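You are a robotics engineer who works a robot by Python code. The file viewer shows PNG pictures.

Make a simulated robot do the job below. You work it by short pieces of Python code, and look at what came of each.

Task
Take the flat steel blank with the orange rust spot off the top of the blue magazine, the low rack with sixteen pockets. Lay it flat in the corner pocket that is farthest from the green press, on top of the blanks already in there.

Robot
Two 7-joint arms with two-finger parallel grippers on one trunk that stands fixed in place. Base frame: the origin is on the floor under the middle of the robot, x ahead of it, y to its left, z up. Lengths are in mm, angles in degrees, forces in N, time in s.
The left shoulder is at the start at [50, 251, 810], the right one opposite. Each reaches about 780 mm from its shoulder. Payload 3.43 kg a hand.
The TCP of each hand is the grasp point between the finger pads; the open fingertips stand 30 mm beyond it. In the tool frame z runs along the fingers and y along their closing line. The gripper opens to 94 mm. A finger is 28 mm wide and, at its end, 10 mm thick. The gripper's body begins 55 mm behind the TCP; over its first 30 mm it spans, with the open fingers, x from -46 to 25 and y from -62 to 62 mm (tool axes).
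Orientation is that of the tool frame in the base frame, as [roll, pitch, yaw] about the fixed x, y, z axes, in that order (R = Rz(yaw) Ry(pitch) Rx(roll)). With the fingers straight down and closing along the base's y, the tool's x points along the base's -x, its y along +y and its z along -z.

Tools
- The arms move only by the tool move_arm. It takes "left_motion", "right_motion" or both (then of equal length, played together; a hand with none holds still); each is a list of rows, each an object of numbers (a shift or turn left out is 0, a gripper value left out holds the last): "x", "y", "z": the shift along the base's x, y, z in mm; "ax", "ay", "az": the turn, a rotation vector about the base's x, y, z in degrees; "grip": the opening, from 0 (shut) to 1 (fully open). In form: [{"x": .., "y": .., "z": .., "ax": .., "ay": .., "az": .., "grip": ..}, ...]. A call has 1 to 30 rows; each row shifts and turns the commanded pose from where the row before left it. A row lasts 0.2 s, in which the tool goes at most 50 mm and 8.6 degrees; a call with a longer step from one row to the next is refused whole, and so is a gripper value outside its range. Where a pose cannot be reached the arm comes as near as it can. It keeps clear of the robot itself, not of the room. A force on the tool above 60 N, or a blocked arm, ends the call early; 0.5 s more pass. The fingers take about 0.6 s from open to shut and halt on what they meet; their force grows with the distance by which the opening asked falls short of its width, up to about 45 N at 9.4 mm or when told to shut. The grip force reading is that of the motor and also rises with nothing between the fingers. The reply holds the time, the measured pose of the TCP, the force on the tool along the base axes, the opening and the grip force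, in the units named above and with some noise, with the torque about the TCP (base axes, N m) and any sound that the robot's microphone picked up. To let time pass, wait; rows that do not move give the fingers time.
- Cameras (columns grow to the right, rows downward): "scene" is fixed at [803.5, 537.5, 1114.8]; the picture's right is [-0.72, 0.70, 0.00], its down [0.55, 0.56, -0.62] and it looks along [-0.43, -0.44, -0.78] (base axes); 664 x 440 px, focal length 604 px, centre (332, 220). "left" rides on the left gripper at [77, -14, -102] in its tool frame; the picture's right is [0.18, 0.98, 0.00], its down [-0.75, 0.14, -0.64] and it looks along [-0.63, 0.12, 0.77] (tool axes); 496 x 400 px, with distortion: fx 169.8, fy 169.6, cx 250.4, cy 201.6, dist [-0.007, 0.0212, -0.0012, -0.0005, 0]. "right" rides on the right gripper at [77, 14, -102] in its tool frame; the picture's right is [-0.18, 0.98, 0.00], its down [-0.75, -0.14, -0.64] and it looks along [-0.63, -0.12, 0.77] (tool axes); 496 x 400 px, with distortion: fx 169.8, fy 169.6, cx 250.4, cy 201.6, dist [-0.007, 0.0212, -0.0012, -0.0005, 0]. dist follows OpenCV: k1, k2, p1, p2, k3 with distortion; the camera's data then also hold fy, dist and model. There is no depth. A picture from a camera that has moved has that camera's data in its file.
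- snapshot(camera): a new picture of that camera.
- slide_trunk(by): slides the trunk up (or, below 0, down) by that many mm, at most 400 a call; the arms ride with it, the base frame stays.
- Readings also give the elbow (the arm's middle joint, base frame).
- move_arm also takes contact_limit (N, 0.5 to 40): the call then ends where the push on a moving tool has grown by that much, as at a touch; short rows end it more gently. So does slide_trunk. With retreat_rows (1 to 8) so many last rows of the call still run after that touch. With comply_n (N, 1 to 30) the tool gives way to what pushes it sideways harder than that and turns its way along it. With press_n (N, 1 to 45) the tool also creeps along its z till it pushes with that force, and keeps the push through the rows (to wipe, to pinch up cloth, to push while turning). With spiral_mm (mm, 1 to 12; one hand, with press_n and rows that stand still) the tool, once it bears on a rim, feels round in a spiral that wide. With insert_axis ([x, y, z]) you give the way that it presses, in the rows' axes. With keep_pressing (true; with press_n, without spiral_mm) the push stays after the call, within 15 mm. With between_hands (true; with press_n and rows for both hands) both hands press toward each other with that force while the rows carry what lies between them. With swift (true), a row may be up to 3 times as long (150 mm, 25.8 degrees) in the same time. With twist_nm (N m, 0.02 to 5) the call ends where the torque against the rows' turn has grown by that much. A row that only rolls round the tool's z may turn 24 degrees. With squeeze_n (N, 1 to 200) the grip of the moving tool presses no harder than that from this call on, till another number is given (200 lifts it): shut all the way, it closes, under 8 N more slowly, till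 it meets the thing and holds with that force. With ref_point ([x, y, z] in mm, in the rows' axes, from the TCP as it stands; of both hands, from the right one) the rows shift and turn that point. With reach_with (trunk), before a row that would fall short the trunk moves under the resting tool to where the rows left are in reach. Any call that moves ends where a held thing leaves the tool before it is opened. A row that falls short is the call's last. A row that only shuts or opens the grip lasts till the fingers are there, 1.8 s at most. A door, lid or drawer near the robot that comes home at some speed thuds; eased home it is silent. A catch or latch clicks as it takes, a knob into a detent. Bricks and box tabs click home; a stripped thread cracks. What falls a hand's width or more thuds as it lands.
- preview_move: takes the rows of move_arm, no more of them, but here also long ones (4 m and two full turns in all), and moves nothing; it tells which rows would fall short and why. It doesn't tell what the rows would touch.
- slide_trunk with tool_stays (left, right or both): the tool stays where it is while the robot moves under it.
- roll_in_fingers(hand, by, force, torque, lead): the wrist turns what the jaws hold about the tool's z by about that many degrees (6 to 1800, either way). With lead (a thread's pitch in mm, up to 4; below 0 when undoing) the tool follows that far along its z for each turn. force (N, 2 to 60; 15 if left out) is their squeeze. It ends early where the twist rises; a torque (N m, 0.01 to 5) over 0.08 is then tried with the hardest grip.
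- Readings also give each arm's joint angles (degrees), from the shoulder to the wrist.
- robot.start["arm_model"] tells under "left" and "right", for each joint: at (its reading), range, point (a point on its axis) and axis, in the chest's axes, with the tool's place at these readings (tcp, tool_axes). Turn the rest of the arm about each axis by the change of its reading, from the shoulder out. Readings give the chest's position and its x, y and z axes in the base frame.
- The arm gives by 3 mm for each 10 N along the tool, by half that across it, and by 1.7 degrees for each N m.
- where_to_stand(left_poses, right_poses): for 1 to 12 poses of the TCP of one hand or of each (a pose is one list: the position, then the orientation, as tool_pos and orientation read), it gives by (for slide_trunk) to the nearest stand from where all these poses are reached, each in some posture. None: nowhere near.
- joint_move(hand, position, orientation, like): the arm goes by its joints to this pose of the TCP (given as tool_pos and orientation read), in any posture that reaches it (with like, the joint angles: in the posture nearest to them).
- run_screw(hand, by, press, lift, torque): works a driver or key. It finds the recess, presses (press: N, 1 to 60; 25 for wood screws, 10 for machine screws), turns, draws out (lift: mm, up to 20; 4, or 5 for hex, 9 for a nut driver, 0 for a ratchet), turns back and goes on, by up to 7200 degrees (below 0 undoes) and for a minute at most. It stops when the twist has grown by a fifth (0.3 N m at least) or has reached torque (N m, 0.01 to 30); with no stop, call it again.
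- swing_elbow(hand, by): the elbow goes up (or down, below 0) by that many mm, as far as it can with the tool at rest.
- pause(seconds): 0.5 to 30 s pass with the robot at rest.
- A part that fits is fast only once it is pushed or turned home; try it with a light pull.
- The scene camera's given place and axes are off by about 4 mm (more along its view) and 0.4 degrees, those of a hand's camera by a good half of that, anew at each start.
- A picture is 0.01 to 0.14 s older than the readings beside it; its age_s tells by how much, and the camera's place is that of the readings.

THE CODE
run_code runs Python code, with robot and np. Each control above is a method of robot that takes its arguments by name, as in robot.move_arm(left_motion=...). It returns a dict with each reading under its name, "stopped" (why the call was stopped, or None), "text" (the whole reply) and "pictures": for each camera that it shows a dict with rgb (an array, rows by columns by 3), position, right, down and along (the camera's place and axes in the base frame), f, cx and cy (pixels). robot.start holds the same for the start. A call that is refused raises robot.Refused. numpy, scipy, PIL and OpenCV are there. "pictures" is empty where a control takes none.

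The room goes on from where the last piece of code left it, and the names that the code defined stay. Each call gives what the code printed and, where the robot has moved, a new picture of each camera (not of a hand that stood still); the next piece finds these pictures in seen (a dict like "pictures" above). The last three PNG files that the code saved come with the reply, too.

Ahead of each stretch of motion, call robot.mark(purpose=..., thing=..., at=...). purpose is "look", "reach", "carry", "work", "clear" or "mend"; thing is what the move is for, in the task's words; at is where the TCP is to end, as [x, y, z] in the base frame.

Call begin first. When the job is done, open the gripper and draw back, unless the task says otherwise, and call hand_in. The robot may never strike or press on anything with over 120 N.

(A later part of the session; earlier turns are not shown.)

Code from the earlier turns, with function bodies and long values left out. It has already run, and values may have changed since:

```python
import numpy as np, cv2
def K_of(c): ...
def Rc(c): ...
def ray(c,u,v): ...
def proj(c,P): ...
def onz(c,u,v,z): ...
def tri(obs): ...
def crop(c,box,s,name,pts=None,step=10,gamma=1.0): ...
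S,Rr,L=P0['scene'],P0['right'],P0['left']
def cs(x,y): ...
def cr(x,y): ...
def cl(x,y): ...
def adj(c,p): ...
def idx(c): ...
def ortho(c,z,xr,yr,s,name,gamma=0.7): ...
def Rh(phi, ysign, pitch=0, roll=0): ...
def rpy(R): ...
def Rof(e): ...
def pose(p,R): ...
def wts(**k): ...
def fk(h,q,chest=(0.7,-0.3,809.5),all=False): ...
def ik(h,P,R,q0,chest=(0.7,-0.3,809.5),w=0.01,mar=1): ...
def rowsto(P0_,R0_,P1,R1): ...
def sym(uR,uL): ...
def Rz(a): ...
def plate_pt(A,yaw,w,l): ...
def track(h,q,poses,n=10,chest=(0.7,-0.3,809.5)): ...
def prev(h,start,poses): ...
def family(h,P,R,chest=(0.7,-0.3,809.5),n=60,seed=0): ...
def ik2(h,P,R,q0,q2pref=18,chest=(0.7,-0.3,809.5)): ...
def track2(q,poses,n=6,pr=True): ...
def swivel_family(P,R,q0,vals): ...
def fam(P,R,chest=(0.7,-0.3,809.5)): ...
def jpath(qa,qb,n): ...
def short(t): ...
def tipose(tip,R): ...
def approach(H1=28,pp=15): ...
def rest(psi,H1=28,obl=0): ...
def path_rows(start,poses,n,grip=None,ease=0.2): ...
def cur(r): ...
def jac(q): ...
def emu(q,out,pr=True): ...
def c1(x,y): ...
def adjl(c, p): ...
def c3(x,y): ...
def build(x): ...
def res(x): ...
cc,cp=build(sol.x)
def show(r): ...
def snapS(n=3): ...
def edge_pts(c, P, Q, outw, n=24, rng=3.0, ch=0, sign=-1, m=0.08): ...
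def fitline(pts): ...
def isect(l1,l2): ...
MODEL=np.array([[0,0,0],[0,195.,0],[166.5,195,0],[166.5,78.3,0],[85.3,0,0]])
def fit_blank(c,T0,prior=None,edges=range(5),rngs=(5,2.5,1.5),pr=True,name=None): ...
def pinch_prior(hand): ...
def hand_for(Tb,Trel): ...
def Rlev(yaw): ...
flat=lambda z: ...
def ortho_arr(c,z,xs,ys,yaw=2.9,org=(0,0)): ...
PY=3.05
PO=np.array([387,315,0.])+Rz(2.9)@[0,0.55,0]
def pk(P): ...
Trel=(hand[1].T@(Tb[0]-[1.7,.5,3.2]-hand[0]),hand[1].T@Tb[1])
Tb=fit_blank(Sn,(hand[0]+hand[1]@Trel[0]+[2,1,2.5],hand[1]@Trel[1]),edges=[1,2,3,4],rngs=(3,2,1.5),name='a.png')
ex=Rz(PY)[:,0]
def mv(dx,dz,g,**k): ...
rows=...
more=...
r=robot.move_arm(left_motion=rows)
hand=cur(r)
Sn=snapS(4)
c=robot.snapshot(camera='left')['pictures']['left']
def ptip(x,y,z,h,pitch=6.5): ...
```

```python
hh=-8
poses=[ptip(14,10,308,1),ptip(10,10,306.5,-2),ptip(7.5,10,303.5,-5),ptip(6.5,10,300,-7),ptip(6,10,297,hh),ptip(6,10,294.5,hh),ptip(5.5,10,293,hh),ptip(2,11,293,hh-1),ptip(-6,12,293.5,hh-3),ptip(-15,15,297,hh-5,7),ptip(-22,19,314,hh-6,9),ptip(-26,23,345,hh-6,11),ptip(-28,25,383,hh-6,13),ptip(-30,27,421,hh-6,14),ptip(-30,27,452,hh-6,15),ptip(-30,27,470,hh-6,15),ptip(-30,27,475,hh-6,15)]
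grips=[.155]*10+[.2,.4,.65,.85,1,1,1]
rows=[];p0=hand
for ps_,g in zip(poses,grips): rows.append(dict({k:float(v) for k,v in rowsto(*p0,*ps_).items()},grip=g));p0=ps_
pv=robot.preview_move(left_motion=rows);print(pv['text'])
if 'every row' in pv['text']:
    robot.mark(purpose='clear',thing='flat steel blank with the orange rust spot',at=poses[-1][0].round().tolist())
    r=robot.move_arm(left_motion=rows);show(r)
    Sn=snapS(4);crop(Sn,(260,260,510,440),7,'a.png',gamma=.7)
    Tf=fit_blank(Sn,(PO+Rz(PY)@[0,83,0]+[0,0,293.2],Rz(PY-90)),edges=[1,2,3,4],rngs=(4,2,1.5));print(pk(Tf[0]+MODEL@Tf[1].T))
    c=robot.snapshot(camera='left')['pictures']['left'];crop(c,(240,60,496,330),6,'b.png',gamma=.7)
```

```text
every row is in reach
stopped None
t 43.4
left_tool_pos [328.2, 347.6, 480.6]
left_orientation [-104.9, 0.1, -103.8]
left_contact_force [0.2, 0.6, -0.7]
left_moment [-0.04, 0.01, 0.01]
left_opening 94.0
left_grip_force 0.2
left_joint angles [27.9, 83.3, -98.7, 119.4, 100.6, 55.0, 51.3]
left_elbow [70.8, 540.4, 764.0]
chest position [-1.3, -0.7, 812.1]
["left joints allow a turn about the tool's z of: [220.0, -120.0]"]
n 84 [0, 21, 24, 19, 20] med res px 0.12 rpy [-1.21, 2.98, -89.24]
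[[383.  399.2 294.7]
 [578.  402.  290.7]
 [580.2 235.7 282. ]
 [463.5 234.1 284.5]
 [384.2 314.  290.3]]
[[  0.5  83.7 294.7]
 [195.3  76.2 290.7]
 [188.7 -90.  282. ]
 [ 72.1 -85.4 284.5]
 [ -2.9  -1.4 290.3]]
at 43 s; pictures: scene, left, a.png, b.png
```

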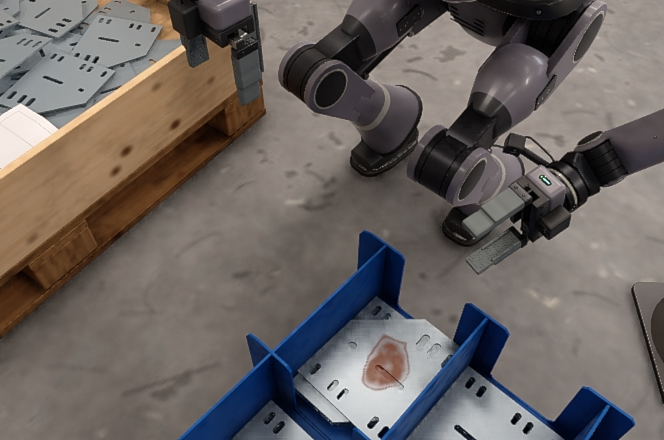

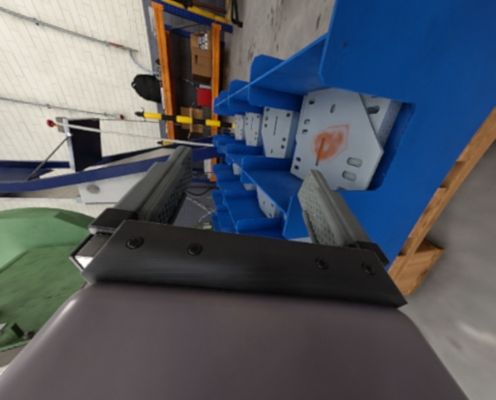

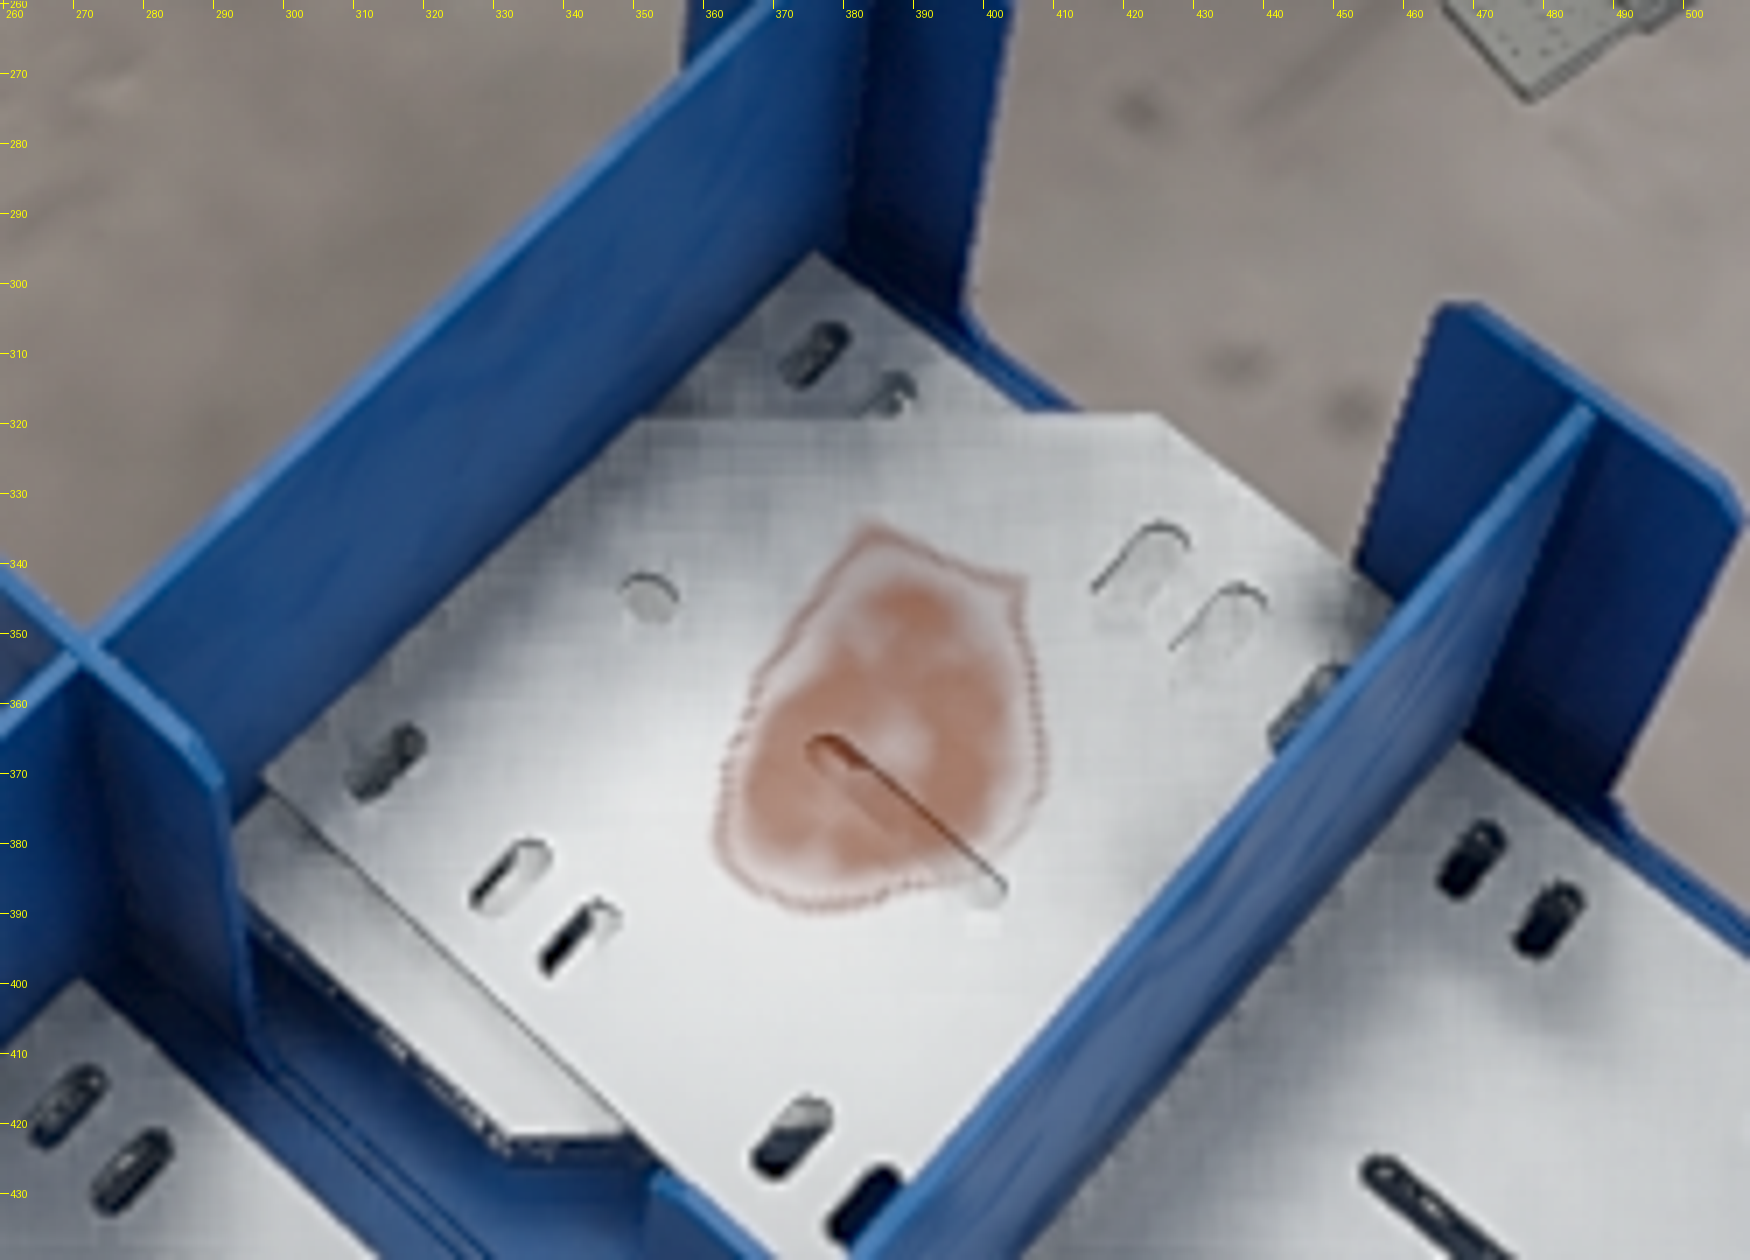

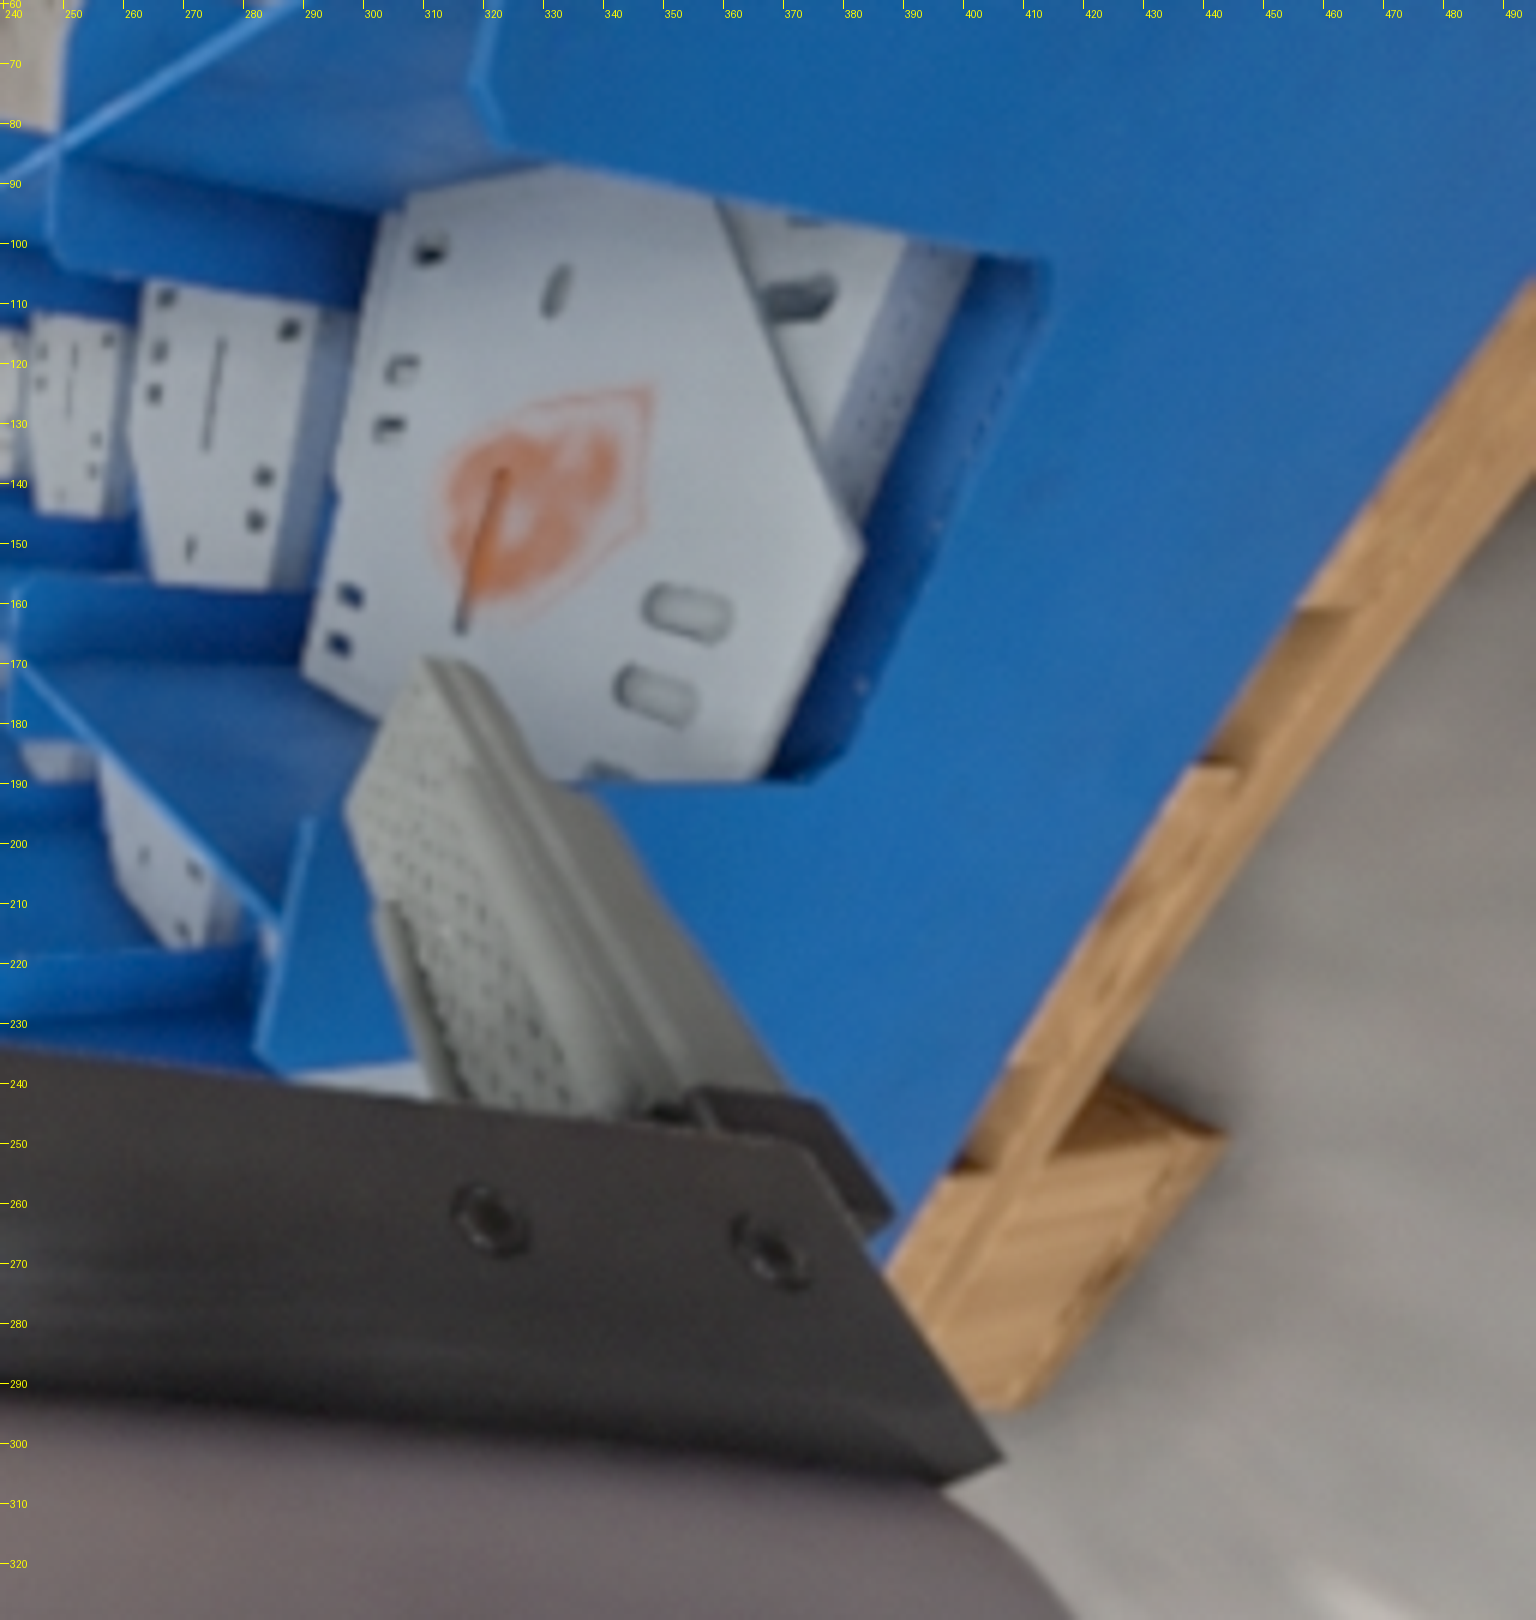

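```python
cL=adjl(c,cp[2])
a=lambda x,y:(Sn,x/7+259.5,y/7+259.5); b=lambda x,y:(cL,x/6+239.5,y/6+59.5)
G={'E':[a(1155,413),b(860,547)],'h':[a(650,598),b(556,291)],'s3':[a(1142,570),b(687,613)],'s2':[a(1218,630),b(656,696)],'t5':[a(385,762),b(429,250)],'t4':[a(510,876),b(401,370)],'t3':[a(580,937),b(388,430)],'t2':[a(793,1138),b(350,596)],'C':[a(260,772),b(408,194)],'stack p2':[a(886,400),b(797,299)]}
pts=[]
for k,o in G.items():
    p,e=tri(o); print(k,pk(p)[0],e)
    if k[0:2]!='st': pts.append(pk(p)[0])
pts=np.array(pts); co=np.linalg.lstsq(np.c_[pts[:,:2],np.ones(len(pts))],pts[:,2],rcond=None)[0]; print('tilt deg',np.degrees(co[:2]),'mean z',pts[:,2].mean())
for nm,box in (('post1',(350,225,410,300)),('post2',(455,300,515,340)),('post3',(560,380,640,440))):
    g0=S['rgb'][box[1]:box[3],box[0]:box[2],0].astype(np.float32); g1=Sn['rgb'][box[1]:box[3],box[0]:box[2],0].astype(np.float32)
    print(nm,np.round(cv2.phaseCorrelate(g0,g1,cv2.createHanningWindow(g0.shape[::-1],cv2.CV_32F))[0],2).tolist())
```

```text
E [ -1.4   0.6 294.3] [0.3, 0.3]
h [107.7 -52.  294.9] [0.0, 0.0]
s3 [ 31.5  21.4 295.5] [0.2, 0.2]
s2 [ 31.9  42.  295.8] [0.0, 0.0]
t5 [172.9 -67.8 294.4] [0.2, 0.2]
t4 [173.6 -32.1 294.6] [0.0, 0.0]
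t3 [173.6 -13.  294.7] [0.1, 0.1]
t2 [175.7  45.  294.3] [0.3, 0.3]
C [192.  -85.6 294.3] [0.1, 0.1]
stack p2 [ 35.2 -46.2 292. ] [0.1, 0.1]
tilt deg [-0.2  0.2] mean z 294.763046010661
post1 [-0.02, 0.57]
post2 [0.19, -0.04]
post3 [0.02, -0.03]
at 43 s; pictures: none, as the robot has not moved
```

Request:
hand_in()

```text
Handed in.
```

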